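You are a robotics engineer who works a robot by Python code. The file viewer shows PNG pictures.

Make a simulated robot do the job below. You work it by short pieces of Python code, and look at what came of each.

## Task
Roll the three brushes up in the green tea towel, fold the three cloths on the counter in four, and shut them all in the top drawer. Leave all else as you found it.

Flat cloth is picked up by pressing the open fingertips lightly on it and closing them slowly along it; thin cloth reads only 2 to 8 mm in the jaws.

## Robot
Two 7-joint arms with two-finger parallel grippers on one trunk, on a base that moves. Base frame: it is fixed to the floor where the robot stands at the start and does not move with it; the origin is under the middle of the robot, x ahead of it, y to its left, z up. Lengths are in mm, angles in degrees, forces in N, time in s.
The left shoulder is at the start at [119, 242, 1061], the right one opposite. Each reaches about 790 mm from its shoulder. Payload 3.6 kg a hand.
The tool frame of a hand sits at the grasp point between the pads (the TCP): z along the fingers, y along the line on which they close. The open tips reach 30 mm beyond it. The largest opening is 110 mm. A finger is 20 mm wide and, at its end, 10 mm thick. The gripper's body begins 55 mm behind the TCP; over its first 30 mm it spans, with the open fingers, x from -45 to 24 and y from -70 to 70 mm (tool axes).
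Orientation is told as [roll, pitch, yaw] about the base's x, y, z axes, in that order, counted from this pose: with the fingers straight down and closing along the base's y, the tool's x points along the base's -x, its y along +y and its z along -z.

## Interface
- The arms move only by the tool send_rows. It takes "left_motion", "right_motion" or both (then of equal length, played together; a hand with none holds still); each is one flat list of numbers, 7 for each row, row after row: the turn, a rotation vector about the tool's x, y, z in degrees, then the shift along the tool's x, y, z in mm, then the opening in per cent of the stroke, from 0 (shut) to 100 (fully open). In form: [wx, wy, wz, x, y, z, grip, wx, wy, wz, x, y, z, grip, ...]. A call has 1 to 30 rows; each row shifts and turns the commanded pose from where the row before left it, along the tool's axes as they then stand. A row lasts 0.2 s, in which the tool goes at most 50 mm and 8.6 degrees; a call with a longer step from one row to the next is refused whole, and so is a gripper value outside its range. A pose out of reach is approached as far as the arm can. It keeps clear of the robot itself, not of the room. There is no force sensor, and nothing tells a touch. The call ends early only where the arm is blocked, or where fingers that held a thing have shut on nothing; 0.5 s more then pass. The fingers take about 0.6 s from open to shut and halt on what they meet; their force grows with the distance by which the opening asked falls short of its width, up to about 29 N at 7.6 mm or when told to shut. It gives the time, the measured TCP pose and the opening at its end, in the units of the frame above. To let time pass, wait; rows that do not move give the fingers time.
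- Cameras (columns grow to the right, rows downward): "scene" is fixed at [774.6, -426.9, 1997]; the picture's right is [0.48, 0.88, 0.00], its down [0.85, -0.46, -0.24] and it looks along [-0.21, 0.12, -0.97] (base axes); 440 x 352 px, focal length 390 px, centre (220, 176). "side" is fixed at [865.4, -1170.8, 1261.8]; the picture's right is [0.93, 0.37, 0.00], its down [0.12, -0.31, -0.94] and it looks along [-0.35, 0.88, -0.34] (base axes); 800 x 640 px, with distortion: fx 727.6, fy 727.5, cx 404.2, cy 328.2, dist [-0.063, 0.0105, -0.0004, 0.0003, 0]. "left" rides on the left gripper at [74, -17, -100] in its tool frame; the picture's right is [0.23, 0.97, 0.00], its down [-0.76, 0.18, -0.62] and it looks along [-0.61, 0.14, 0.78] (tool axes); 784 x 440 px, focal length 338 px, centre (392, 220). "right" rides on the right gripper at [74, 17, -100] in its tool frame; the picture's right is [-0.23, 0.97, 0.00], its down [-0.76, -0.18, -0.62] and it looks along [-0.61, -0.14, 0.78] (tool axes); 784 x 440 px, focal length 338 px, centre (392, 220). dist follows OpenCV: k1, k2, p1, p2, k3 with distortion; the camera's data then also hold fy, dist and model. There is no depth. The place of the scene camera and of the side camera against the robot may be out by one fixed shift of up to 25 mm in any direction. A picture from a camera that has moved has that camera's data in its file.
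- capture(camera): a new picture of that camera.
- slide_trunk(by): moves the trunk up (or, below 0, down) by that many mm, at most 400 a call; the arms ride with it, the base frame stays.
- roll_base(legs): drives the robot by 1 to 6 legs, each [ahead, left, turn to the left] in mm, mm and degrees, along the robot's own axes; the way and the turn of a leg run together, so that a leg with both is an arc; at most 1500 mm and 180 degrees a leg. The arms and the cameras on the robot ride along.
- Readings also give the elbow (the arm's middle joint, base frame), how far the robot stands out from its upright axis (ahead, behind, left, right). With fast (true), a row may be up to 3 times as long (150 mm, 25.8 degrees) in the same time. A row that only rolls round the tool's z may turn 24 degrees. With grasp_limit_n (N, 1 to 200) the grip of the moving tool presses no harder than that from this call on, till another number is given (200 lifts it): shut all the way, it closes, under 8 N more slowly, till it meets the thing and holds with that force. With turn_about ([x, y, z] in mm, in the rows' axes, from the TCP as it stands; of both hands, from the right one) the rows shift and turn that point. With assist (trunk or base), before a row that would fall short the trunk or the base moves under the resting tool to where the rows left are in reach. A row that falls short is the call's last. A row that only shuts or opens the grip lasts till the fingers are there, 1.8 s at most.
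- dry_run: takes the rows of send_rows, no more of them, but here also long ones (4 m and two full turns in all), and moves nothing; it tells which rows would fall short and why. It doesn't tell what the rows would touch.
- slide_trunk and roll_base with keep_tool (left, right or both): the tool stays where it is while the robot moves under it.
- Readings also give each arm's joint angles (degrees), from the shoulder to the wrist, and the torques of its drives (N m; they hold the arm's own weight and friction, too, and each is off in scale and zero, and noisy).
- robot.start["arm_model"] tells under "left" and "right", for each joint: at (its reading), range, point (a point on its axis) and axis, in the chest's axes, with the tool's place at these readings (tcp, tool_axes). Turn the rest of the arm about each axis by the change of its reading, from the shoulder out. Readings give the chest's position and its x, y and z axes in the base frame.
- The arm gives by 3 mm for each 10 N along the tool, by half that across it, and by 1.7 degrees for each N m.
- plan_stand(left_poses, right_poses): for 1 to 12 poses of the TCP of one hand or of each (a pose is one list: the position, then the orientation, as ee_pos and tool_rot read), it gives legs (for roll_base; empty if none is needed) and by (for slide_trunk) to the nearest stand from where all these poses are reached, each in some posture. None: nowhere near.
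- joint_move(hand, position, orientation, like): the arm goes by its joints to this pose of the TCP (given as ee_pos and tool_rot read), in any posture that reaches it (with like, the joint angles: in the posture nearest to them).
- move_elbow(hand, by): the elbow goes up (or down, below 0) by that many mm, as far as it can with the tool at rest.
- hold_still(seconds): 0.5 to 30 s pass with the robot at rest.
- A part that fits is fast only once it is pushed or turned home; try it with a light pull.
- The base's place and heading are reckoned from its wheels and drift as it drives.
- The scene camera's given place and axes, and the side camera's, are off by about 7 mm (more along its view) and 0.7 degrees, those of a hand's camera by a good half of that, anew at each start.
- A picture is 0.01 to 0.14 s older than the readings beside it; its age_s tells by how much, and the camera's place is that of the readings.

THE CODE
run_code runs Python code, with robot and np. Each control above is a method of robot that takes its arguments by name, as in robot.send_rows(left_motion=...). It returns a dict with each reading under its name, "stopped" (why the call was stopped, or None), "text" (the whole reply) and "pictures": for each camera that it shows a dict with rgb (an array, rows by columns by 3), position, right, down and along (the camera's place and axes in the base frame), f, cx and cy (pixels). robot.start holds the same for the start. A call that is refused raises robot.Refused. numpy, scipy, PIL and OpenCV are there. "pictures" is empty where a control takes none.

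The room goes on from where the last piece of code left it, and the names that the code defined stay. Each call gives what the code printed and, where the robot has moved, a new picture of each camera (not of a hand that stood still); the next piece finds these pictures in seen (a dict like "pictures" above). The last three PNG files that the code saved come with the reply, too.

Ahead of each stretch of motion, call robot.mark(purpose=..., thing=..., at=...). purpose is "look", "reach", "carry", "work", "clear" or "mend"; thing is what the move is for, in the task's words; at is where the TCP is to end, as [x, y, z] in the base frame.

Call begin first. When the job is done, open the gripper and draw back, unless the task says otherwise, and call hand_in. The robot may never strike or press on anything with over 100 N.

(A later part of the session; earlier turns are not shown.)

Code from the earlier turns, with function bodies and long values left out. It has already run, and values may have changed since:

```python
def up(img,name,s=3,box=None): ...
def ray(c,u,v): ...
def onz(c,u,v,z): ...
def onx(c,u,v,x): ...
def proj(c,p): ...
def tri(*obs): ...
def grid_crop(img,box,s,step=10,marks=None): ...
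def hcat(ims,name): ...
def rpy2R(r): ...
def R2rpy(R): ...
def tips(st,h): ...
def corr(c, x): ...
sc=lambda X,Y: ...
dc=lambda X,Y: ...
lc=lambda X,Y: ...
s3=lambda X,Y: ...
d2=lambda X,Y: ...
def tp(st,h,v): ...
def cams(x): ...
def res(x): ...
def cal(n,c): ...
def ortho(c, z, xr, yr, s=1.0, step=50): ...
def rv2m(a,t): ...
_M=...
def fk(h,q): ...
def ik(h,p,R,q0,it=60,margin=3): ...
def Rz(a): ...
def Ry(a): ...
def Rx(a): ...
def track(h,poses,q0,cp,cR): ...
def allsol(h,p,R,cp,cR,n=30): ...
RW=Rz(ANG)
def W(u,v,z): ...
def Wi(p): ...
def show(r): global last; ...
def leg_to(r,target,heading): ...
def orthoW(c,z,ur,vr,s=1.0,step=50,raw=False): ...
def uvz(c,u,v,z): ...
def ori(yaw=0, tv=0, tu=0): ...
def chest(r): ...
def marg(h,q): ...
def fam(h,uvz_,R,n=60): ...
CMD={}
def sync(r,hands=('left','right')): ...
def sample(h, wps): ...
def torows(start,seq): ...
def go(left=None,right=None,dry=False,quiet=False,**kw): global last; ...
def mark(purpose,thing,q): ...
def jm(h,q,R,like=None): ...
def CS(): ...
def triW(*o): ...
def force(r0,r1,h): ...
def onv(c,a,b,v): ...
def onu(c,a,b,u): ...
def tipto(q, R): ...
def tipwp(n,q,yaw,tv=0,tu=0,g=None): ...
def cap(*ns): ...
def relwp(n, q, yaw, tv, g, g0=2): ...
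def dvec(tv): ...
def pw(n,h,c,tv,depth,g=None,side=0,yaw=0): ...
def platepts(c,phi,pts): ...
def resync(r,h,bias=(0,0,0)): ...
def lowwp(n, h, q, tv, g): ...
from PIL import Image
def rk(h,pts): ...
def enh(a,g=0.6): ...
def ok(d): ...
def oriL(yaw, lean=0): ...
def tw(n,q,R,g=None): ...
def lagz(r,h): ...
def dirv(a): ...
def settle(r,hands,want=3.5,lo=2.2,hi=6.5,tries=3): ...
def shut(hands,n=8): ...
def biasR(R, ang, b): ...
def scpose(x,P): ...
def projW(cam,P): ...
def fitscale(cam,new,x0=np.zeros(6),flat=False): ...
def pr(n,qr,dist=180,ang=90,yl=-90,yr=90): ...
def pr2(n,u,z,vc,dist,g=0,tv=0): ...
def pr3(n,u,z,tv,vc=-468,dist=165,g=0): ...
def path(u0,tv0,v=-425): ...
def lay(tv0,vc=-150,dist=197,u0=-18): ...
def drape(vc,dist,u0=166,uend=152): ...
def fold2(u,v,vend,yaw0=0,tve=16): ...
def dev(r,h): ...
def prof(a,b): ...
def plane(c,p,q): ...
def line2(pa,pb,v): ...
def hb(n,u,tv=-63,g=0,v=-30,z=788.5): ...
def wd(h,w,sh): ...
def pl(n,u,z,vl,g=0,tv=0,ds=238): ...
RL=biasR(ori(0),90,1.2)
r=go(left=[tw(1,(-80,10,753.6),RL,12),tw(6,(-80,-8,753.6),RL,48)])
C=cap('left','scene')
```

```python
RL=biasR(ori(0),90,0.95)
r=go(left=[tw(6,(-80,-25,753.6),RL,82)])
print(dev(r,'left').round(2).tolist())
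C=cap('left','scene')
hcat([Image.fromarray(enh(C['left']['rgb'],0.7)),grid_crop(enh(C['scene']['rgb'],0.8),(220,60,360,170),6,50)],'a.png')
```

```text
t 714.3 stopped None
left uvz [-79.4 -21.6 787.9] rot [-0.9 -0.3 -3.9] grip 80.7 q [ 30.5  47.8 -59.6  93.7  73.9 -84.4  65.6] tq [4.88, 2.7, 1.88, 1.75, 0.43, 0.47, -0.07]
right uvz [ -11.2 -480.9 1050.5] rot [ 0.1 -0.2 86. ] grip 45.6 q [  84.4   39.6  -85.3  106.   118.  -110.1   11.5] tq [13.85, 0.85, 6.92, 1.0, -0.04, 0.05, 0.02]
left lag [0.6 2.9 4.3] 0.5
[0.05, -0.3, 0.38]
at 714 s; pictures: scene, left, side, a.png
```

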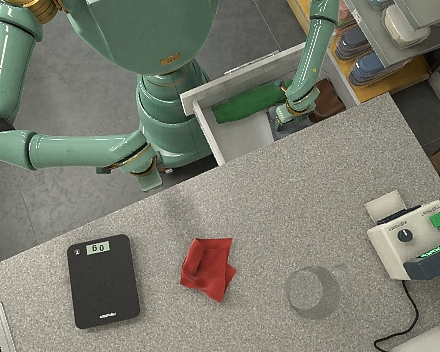

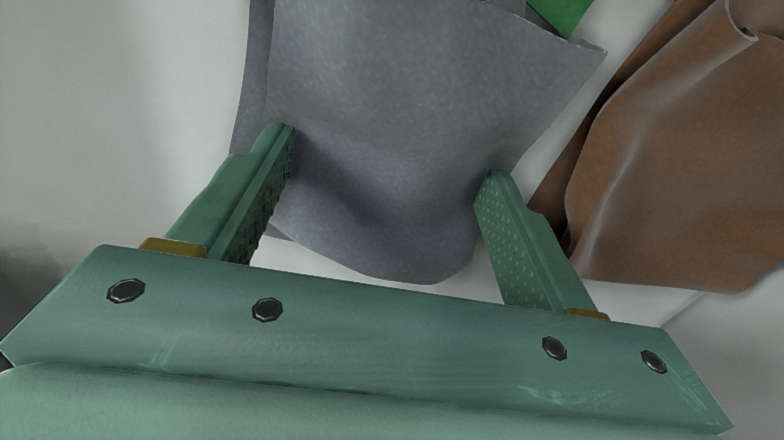

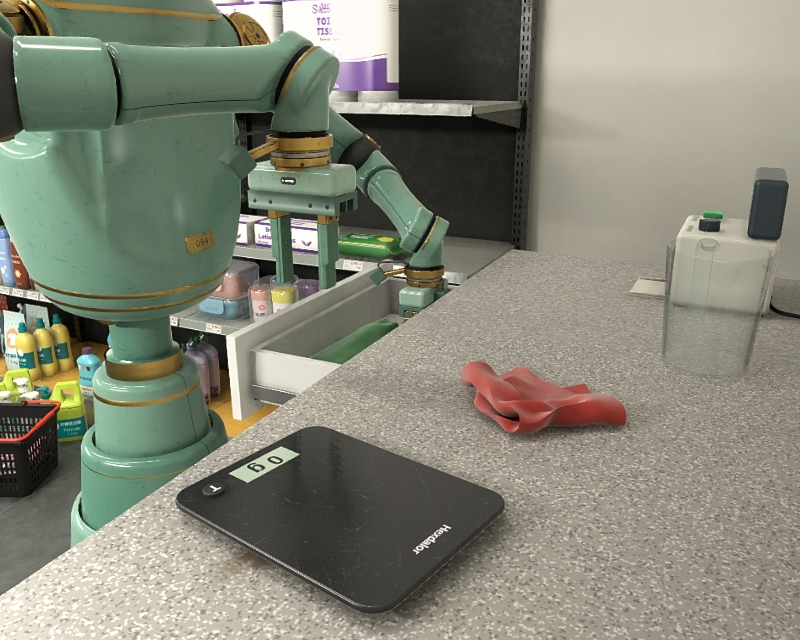

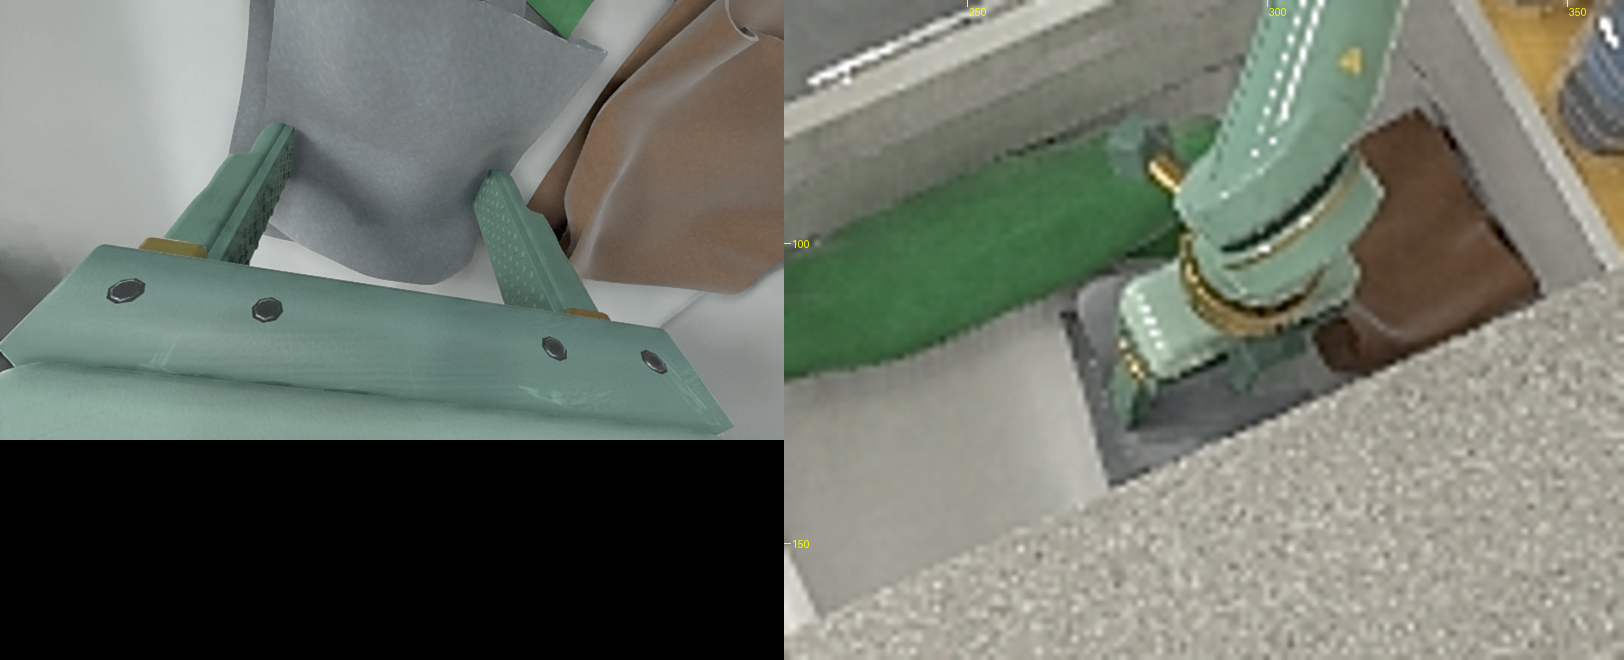

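```python
r=go(left=[tw(2,(-80,-30,753.6),RL,92)],quiet=True)
mark('clear','grey cloth',(-90,-45,930))
r=go(left=[tipwp(2,(-80,-29,785),0,0,0,92),tipwp(4,(-95,-45,890),-10,0,0,70)])
C=cap('left','scene','side')
hcat([orthoW(C['left'],762,(-200,40),(-150,90),3.2,20),grid_crop(enh(C['scene']['rgb'],0.8),(220,60,360,170),6,50)],'a.png')
```

```text
left lag [0.8 3.  4.1] 0.4
t 716.9 stopped None
left uvz [-95.3 -44.5 920.3] rot [  0.   -0.1 -14.1] grip 69.7 q [  40.9   56.7  -59.9  117.9   92.1 -106.1   77.9] tq [8.34, 5.17, 5.88, 2.36, -0.06, 0.08, -0.18]
right uvz [ -10.7 -480.7 1050.3] rot [ 0.1 -0.2 85.9] grip 45.6 q [  84.4   39.6  -85.3  106.   118.1 -110.1   11.5] tq [13.8, 0.86, 7.0, 1.18, 0.04, 0.05, 0.06]
left lag [-0.3  0.5  0.3] 0.2
at 717 s; pictures: scene, left, side, a.png
```

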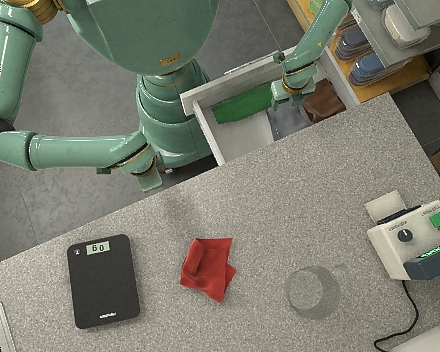

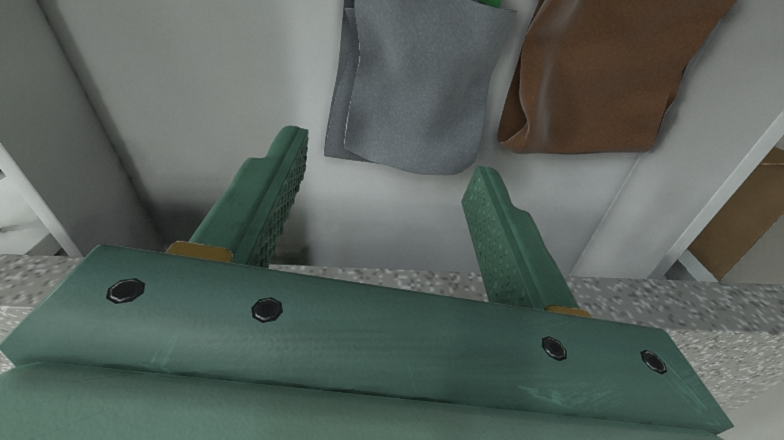

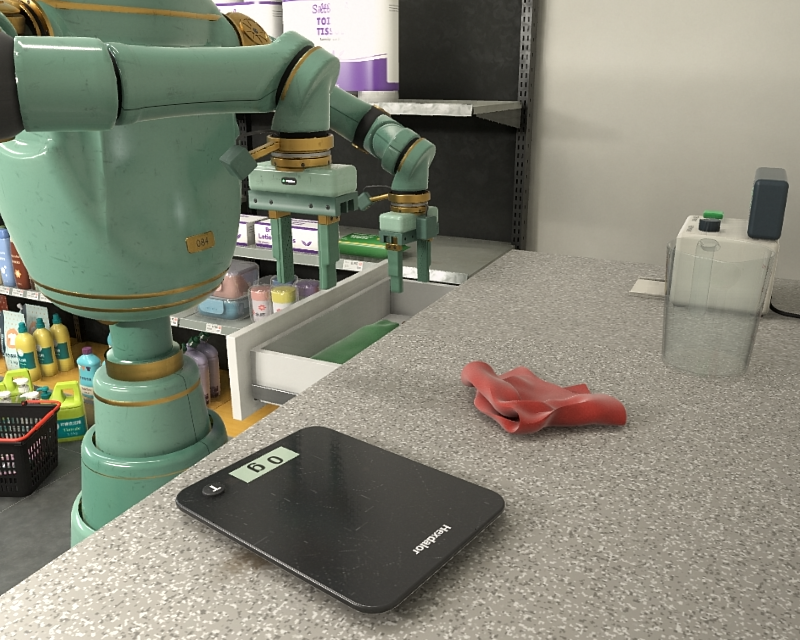

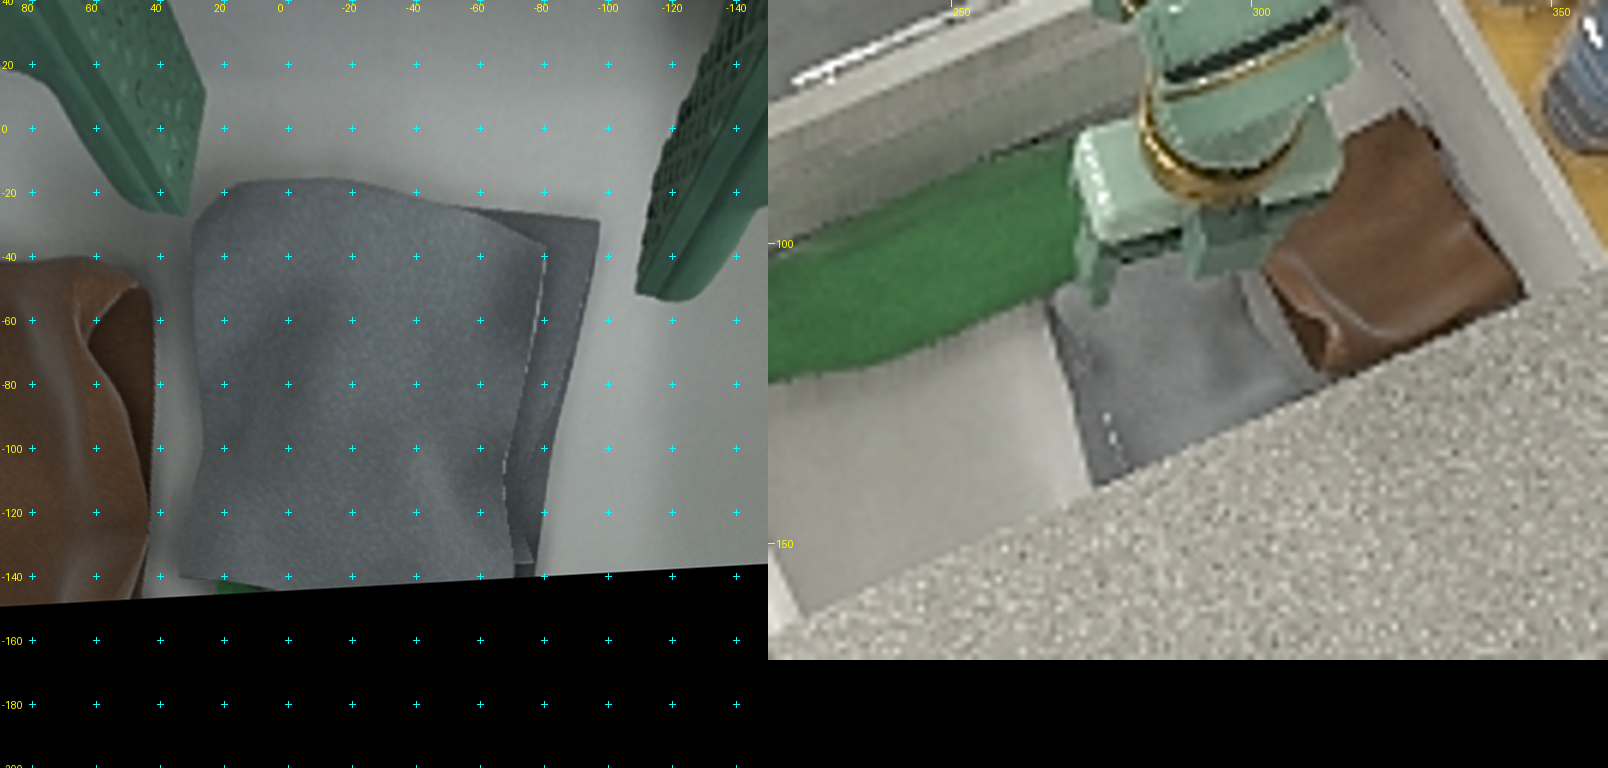

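```python
mark('reach','red cloth',(110,-300,1050))
wl=[tipwp(4,(-70,-75,975),-35,0,0,55),tipwp(7,(-10,-115,1020),-90,0,0,42)]
d=go(left=wl,dry=True)
if ok(d):
    r=go(left=wl)
    l1=leg_to(r,W(-425,-480,0)[:2],-4.28)
    a=RW.T@Rz(-4.28)@np.array([1,0,0.]);print(a,l1)
    legs=[l1,[101.,-10.,0.]]
    r=robot.roll_base(legs=legs);print(r['stopped'],r['robot x, y, heading'],Wi([*r['robot x, y, heading'][:2],0]));show(r)
    resync(r,'left');resync(r,'right')
    C=cap('left','right','scene','side')
    hcat([orthoW(C['left'],910,(120,380),(-580,-320),3,20),orthoW(C['right'],910,(120,380),(-580,-320),3,20)],'a.png')
    hcat([orthoW(C['scene'],910,(120,380),(-580,-320),3,20),grid_crop(enh(C['side']['rgb'],0.7),(445,340,645,450),4,50)],'b.png')
```

```text
left rows 11 max turn 7.9 max step 28.9
every row is in reach
t 719.5 stopped None
left uvz [  -9.8 -113.1 1049.6] rot [ -0.3  -0.2 -94. ] grip 43.5 q [  62.5   39.1  -56.3  106.6  122.1 -137.7   19.5] tq [12.8, 2.17, 6.24, 1.75, -0.02, -0.07, -0.18]
right uvz [ -10.4 -480.9 1050.2] rot [ 0.1 -0.2 85.9] grip 45.6 q [  84.4   39.6  -85.3  106.   118.  -110.1   11.5] tq [13.1, 0.8, 6.92, 0.89, 0.05, 0.04, -0.02]
left lag [ 0.2  1.9 -0.4] 0.5
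[ 1. -0.  0.] [29.39186779632124, -164.32004531245693, -0.08000000000000007]
None [165.1, -465.0, -3.9] [-323.5 -490.5    0. ]
t 722.7 stopped None
left uvz [ 123.1 -289.  1049.8] rot [ -0.2  -0.1 -93.8] grip 43.5 q [  62.7   39.1  -56.5  106.7  122.  -137.6   19.8] tq [12.66, 2.11, 6.48, 1.55, 0.06, -0.01, -0.12]
right uvz [ 122.8 -656.4 1049.8] rot [ 0.1 -0.2 86. ] grip 45.6 q [  84.4   39.6  -85.3  106.   118.  -110.1   11.5] tq [13.63, 1.06, 6.93, 0.89, 0.08, 0.0, -0.02]
at 723 s; pictures: scene, right, left, side, a.png, b.png
```

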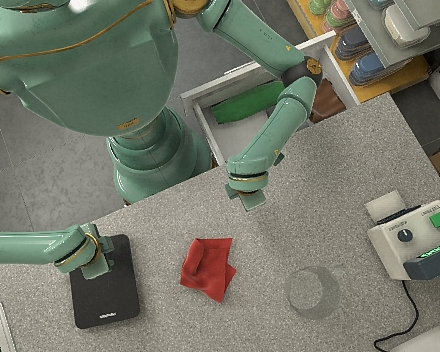

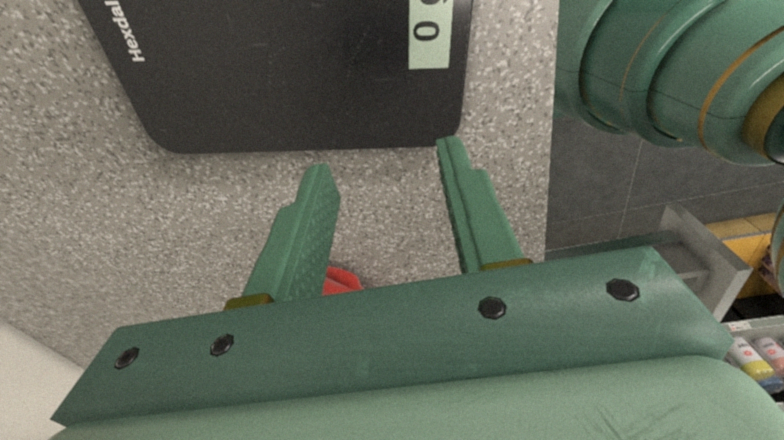

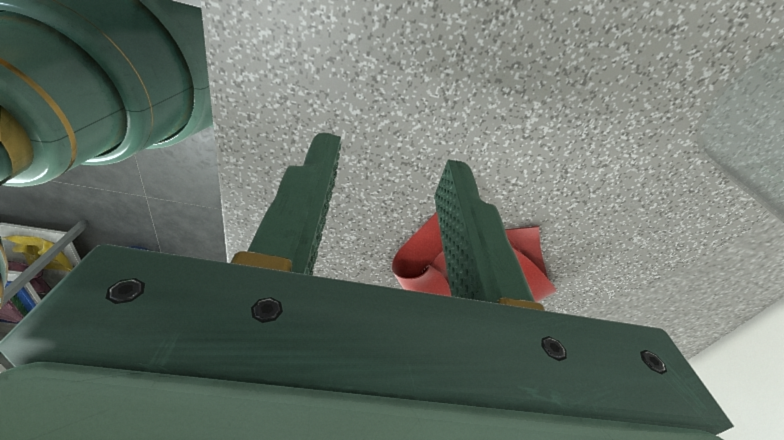

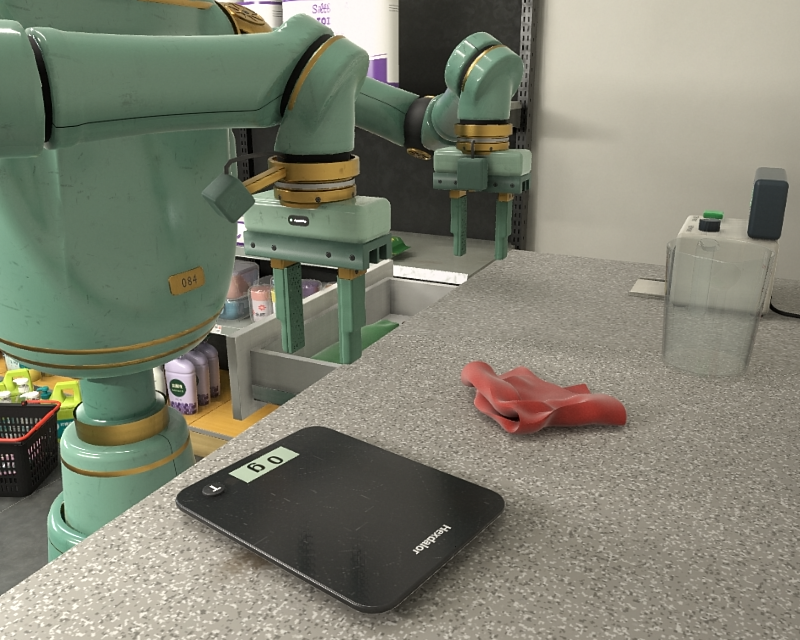

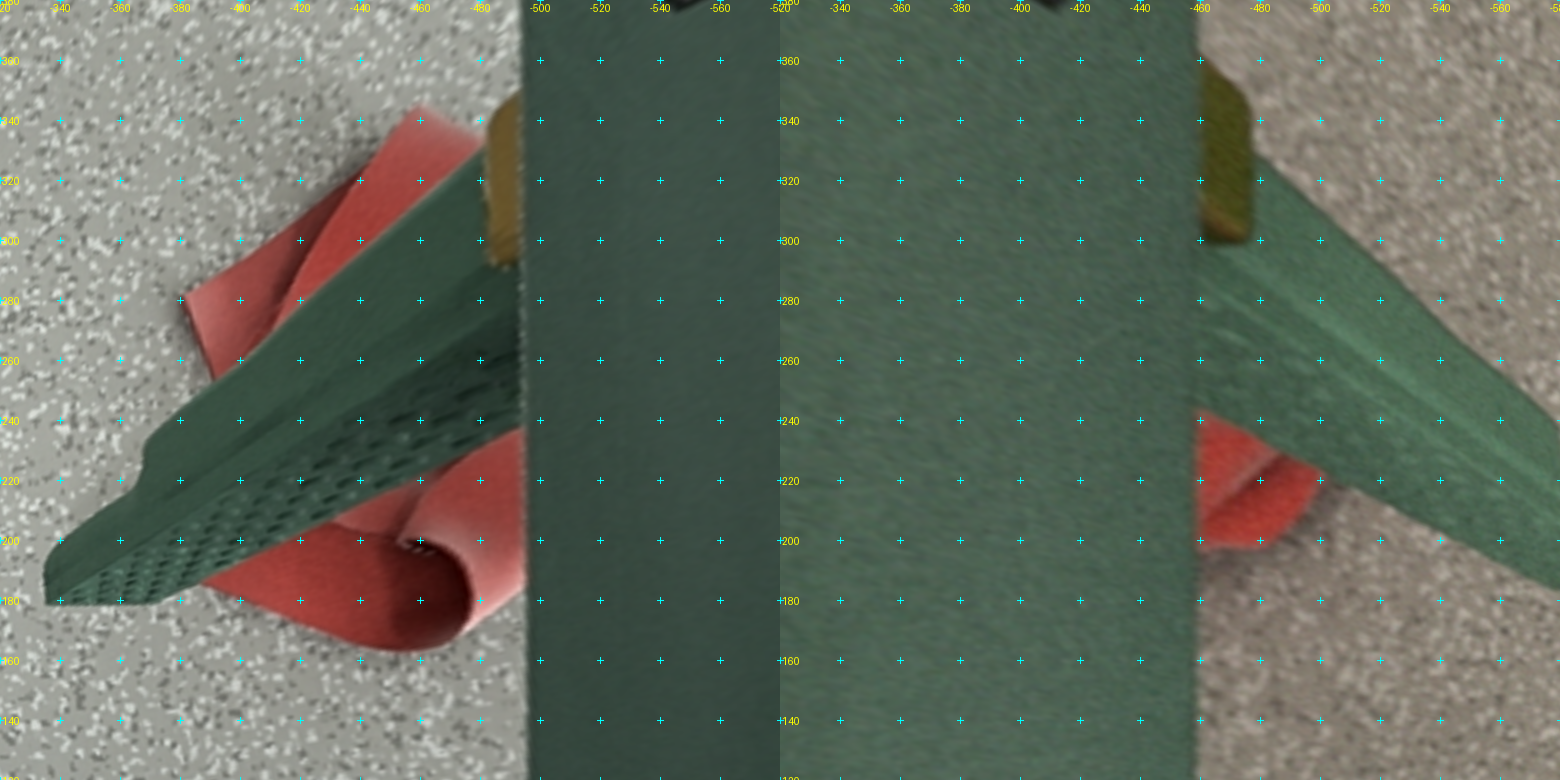

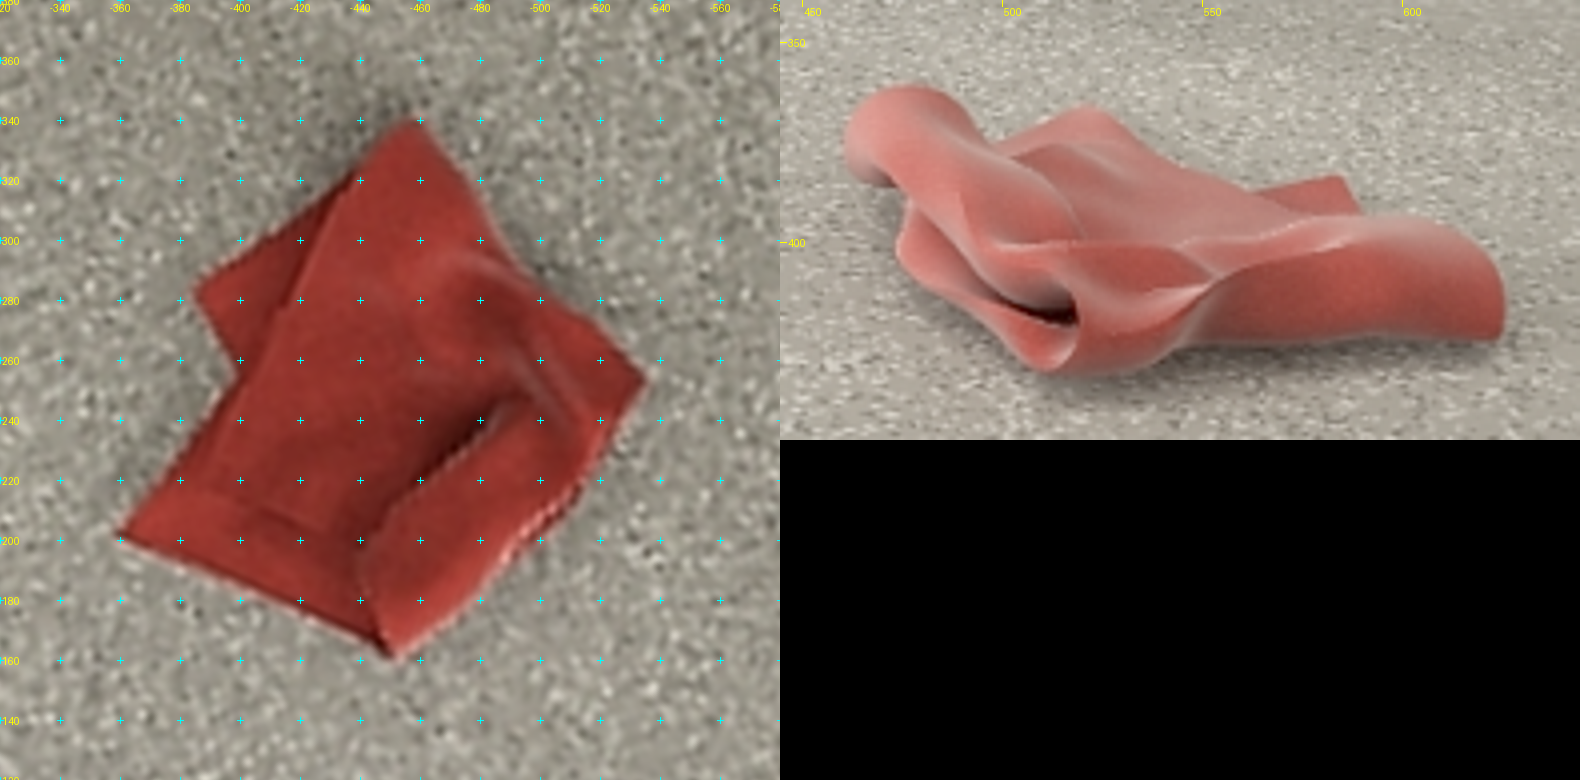

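```python
for j in robot.start['arm_model']['right']['joints'] if isinstance(robot.start['arm_model']['right'],dict) and 'joints' in robot.start['arm_model']['right'] else []: print(j['range'])
print(_M['right']['rg'])
print(projW(C['side'],[[218,-392,915],[202,-358,906],[282,-382,906],[163,-455,925],[255,-535,915],[338,-458,910]]))
for y in (251,230,71):
    wr=[tipwp(int(abs(y-90)/8)+6,(232,-420,985),y,0,0,36)] if y<180 else [tipwp(11,(190,-520,1010),170,0,0,40),tipwp(11,(232,-420,985),y,0,0,36)]
    wr+=[tipwp(3,(232,-420,908),y,0,0,36)]
    print(y);d=go(right=wr,dry=True)
```

```text
[[ -66.  170.]
 [ -23.  147.]
 [-147.  147.]
 [   2.  144.]
 [-164.  164.]
 [-164.  164.]
 [-172.  172.]]
[[525.5 373.9]
 [520.5 368.6]
 [582.8 387.3]
 [460.4 377.7]
 [519.1 433.3]
 [621.6 421.2]]
251
right rows 25 max turn 7.4 max step 32.9
right hand would fall short: row 23, 24, 25 (row 23: joint 7 at its end (1 is at the shoulder); short by 12.0 mm and 0.0 degrees; the last pose is in reach with the trunk moved by -150.0 mm; with assist the robot looks for a place from which the rows are in reach)
230
right rows 25 max turn 7.2 max step 32.9
right hand would fall short: row 24, 25 (row 24: joint 2 at its end (1 is at the shoulder); short by 33.0 mm and 0.0 degrees; the last pose is in reach with the trunk moved by -150.0 mm; with assist the robot looks for a place from which the rows are in reach)
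71
right rows 11 max turn 2.4 max step 43.5
right hand would fall short: row 10, 11 (row 10: joint 2 at its end (1 is at the shoulder); short by 33.0 mm and 0.0 degrees; the last pose is in reach with the trunk moved by -150.0 mm; with assist the robot looks for a place from which the rows are in reach)
at 723 s; pictures: scene, side
```

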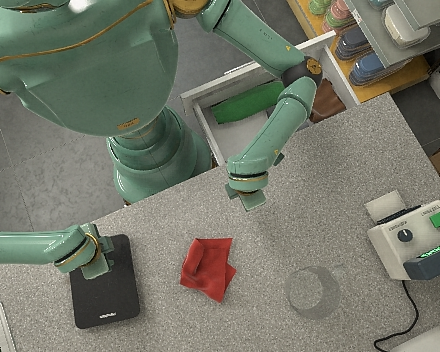

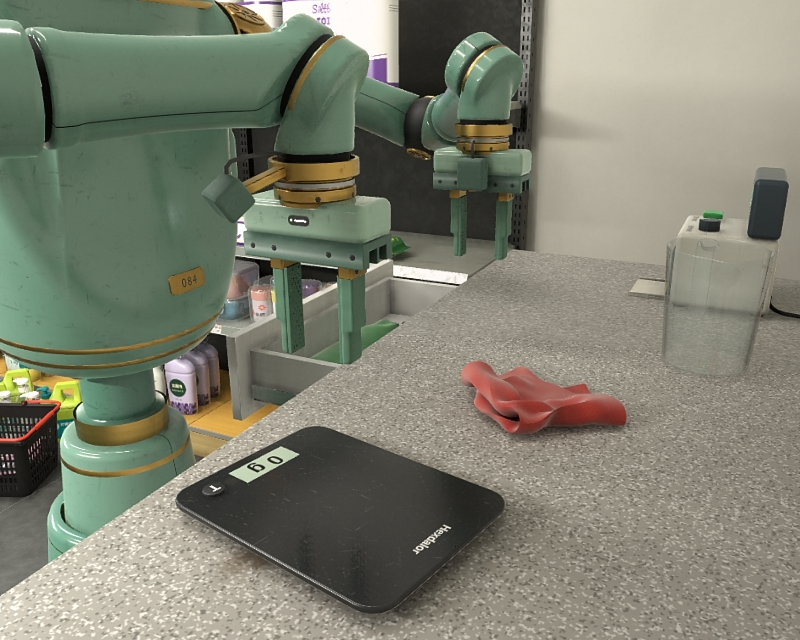

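```python
for y,ln in ((240,15),(240,22),(228,15),(228,22),(215,18)):
    R=oriL(y,ln)
    fd=RW.T@R@np.array([0,0,1.]);
    wr=[tw(10,(190,-520,1010),oriL((y+90)/2,ln/3),40),tw(10,np.array((232,-420,908))-70*fd,R,36),tw(3,(232,-420,908),R,36),
        tw(3,(225,-425,960),R,0),tw(9,(180,-480,1030),oriL(y-70,ln/2),0),tw(10,(130,-545,1030),oriL(y-145,0),0)]
    print(y,ln,fd.round(2));d=go(right=wr,dry=True)
```

```text
240 15 [ 0.1  0.2 -1. ]
right rows 45 max turn 7.8 max step 29.3
every row is in reach
240 22 [ 0.2  0.3 -0.9]
right rows 45 max turn 7.9 max step 29.0
every row is in reach
228 15 [ 0.2  0.2 -1. ]
right rows 45 max turn 7.8 max step 29.3
every row is in reach
228 22 [ 0.2  0.3 -0.9]
right rows 45 max turn 7.9 max step 29.1
every row is in reach
215 18 [ 0.2  0.2 -0.9]
right rows 45 max turn 7.8 max step 29.3
every row is in reach
at 723 s; pictures: scene, side
```

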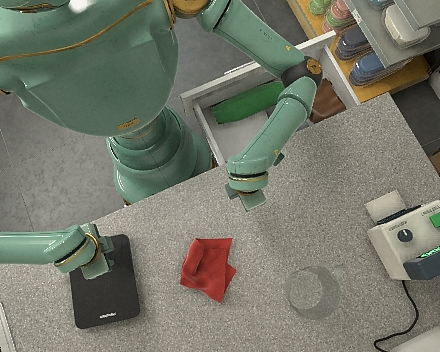

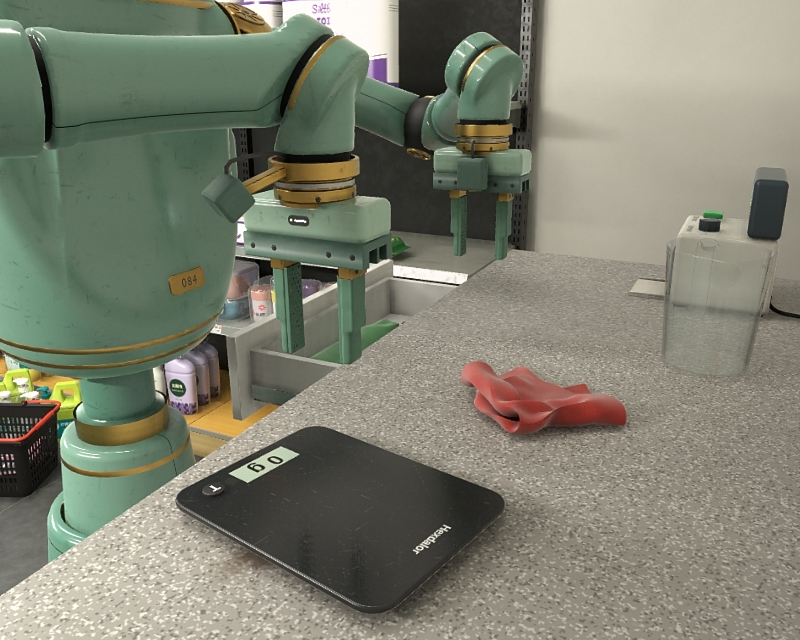

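```python
mark('reach','red cloth',(228,-428,940))
R=oriL(240,15);fd=RW.T@R@np.array([0,0,1.])
wr=[tw(10,(190,-530,1010),oriL(165,5),40),tw(10,np.array((232,-420,908))-72*fd,R,36)]
wl=[tipwp(6,(115,-240,1020),-90,0,0,40)]
d=go(left=wl,right=wr,dry=True)
if ok(d):
    r=go(left=wl,right=wr)
    C=cap('left','right','side')
    hcat([orthoW(C['right'],914,(140,360),(-540,-320),3.6,20),Image.fromarray(enh(C['right']['rgb'],0.7))],'a.png')
```

```text
left rows 20 max turn 0.1 max step 10.9
right rows 20 max turn 7.6 max step 17.7
every row is in reach
t 727.2 stopped None
left uvz [ 114.7 -240.3 1049.8] rot [ -0.2  -0.2 -94.2] grip 40.5 q [  59.5   46.6  -52.6  109.2  122.1 -135.8   12.9] tq [11.27, 3.52, 6.45, 1.52, 0.03, 0.02, -0.13]
right uvz [ 218.  -442.5 1006.4] rot [   0.    14.8 -124.1] grip 36.7 q [  70.1    0.9  -67.1   64.2   90.1  -99.9 -153.1] tq [16.11, -1.12, 5.04, 4.69, 0.09, 0.15, 0.05]
left lag [-0.3 -0.3 -0.2] 0.3
right lag [-0.8  0.4 -0.1] 0.3
at 727 s; pictures: scene, right, left, side, a.png
```

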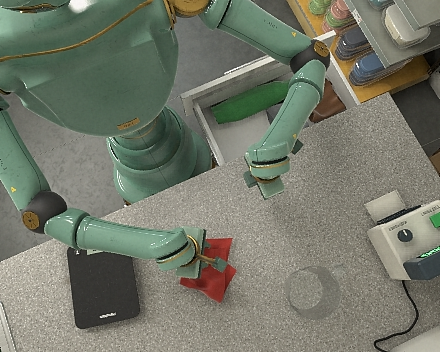

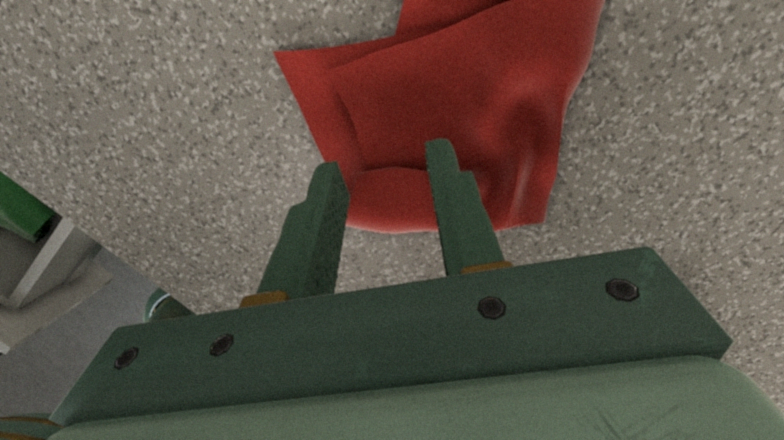

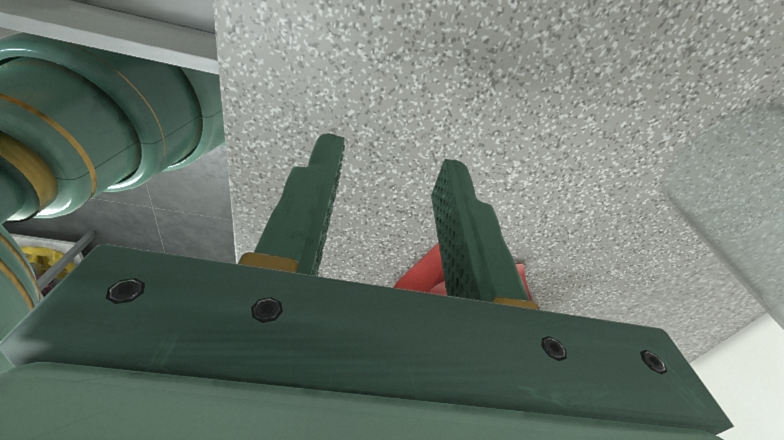

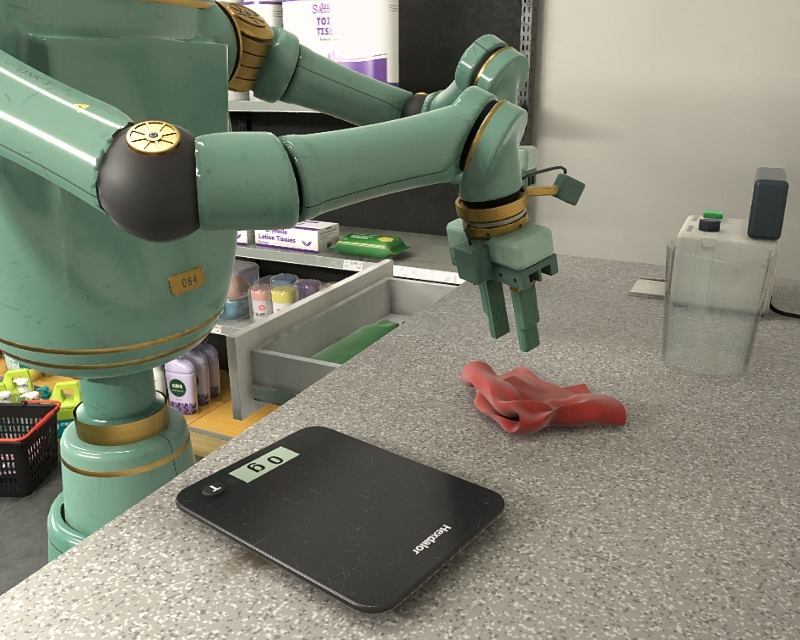

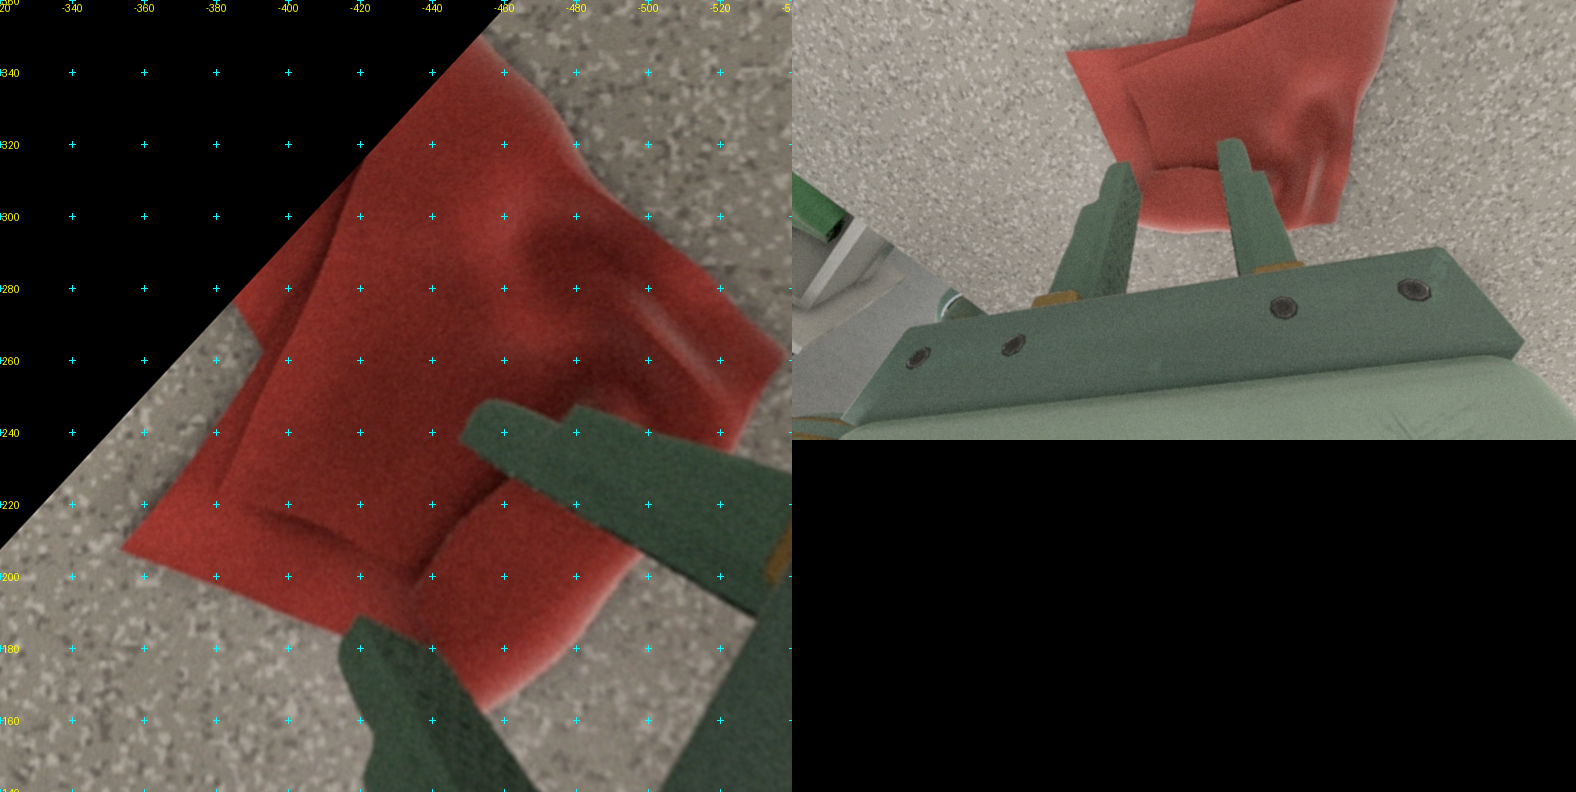

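```python
R=oriL(242,15);fd=RW.T@R@np.array([0,0,1.])
q=np.array((244.5,-407.5,910.5))
r=go(right=[tw(3,q+[0,0,28]-[0,6,0],R,34),tw(2,q,R,34)])
r=settle(r,['right'],want=3.5,lo=2.5,hi=5.5)
print(dev(r,'right').round(2).tolist(),Wi(CMD['right'][0]))
C=cap('right','side')
hcat([Image.fromarray(enh(C['right']['rgb'],0.7)),grid_crop(enh(C['side']['rgb'],0.7),(445,330,645,450),4,50)],'a.png')
```

```text
t 728.5 stopped None
left uvz [ 113.5 -240.7 1050.4] rot [ -0.1  -0.2 -94.2] grip 40.5 q [  59.4   46.6  -52.6  109.2  122.  -135.8   12.8] tq [11.28, 3.07, 6.65, 1.19, -0.05, 0.03, -0.13]
right uvz [ 239.5 -414.2  946.3] rot [   0.3   15.  -122.1] grip 33.5 q [  72.1  -10.   -76.6   38.5   90.1  -81.4 -172.1] tq [9.83, -0.65, 1.26, 0.88, 0.06, 0.07, 0.07]
right lag [-1.4  0.2  6.8] 0.3
right lag [-0.3  0.6  3.8] 0.3
[-0.18, -0.12, 0.13] [ 240.9 -414.4  942.8]
at 729 s; pictures: scene, right, side, a.png
```

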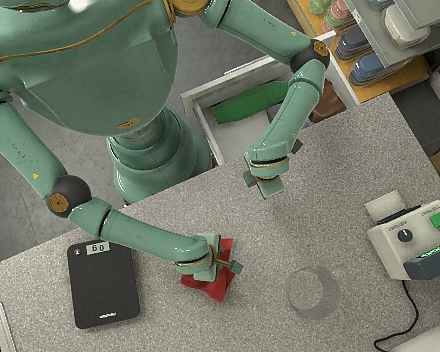

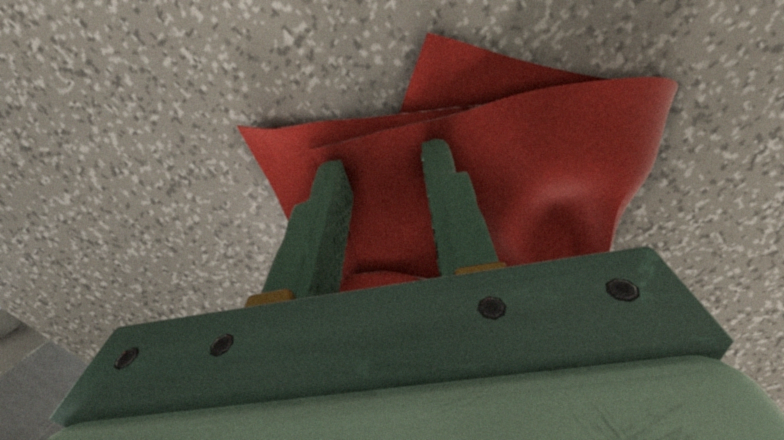

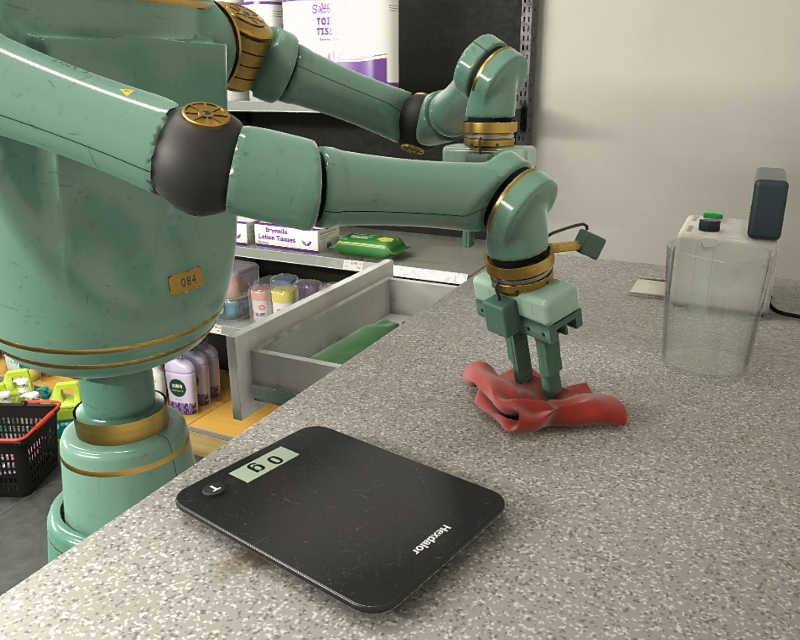

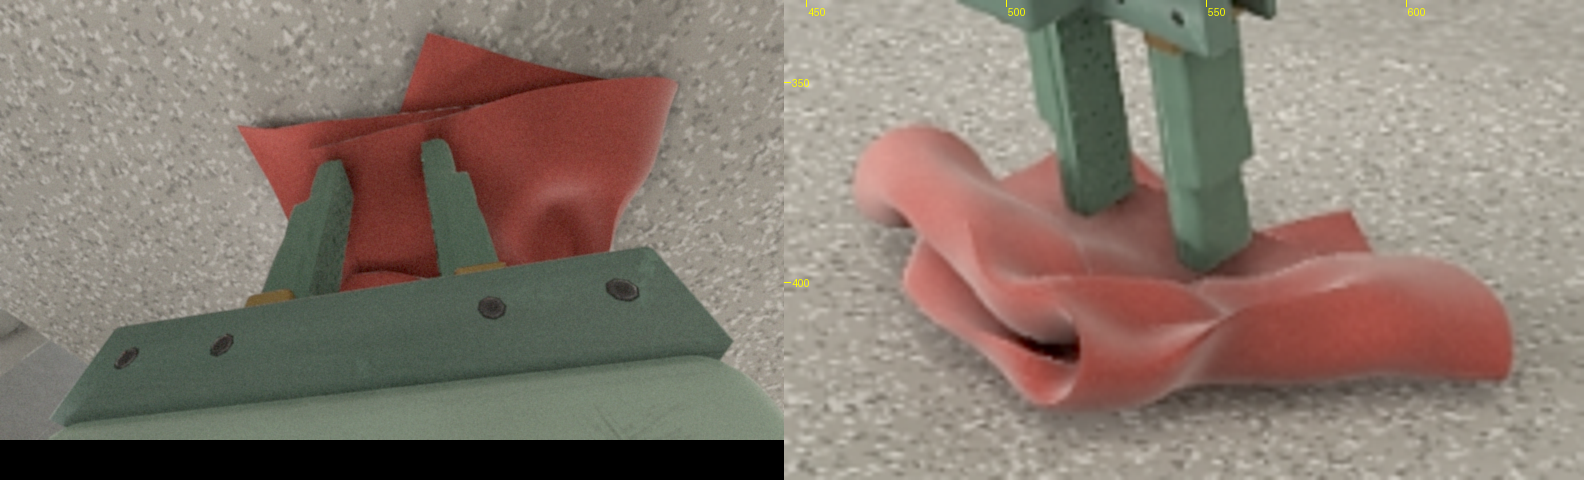

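```python
r=go(right=[(6,None,None,0),(2,None,None,0)])
Ca=cap('right','side')
if r['right_grip_width']>1.5:
    mark('work','red cloth',(135,-540,1040))
    r=go(right=[tw(2,(242,-411,928),oriL(240,15),0),tw(2,(236,-422,952),oriL(232,14),0)])
C=cap('right','side')
hcat([Image.fromarray(enh(Ca['right']['rgb'],0.7)),grid_crop(enh(Ca['side']['rgb'],0.7),(445,330,645,450),4,50)],'a.png')
hcat([Image.fromarray(enh(C['right']['rgb'],0.7)),grid_crop(enh(C['side']['rgb'],0.7),(445,320,645,440),4,50)],'b.png')
```

```text
t 735.9 stopped None
left uvz [ 114.3 -240.3 1050.2] rot [ -0.2  -0.2 -94.2] grip 40.5 q [  59.5   46.6  -52.6  109.2  122.1 -135.8   12.9] tq [12.0, 3.58, 6.45, 1.45, 0.01, -0.04, -0.1]
right uvz [ 240.7 -414.1  946.6] rot [   0.4   15.3 -122.4] grip 8.4 q [  72.1   -9.4  -76.6   39.7   89.8  -81.2 -171.1] tq [11.76, -1.55, 2.21, 2.12, 0.23, -0.18, 0.05]
right lag [-0.2  0.3  3.8] 0.5
t 738.4 stopped None
left uvz [ 114.7 -240.4 1050. ] rot [ -0.2  -0.2 -94.2] grip 40.5 q [  59.5   46.7  -52.6  109.2  122.1 -135.8   12.9] tq [11.74, 2.81, 6.24, 1.38, -0.01, -0.07, -0.06]
right uvz [ 230.9 -427.3  981.6] rot [  -0.1   14.  -132.2] grip 2.4 q [  74.3   -3.4  -77.2   53.8   91.4  -89.3 -150.4] tq [16.58, -1.83, 4.86, 3.02, 0.12, 0.15, -0.02]
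right lag [-0.6  0.5  0.5] 0.1
at 738 s; pictures: scene, right, side, a.png, b.png
```

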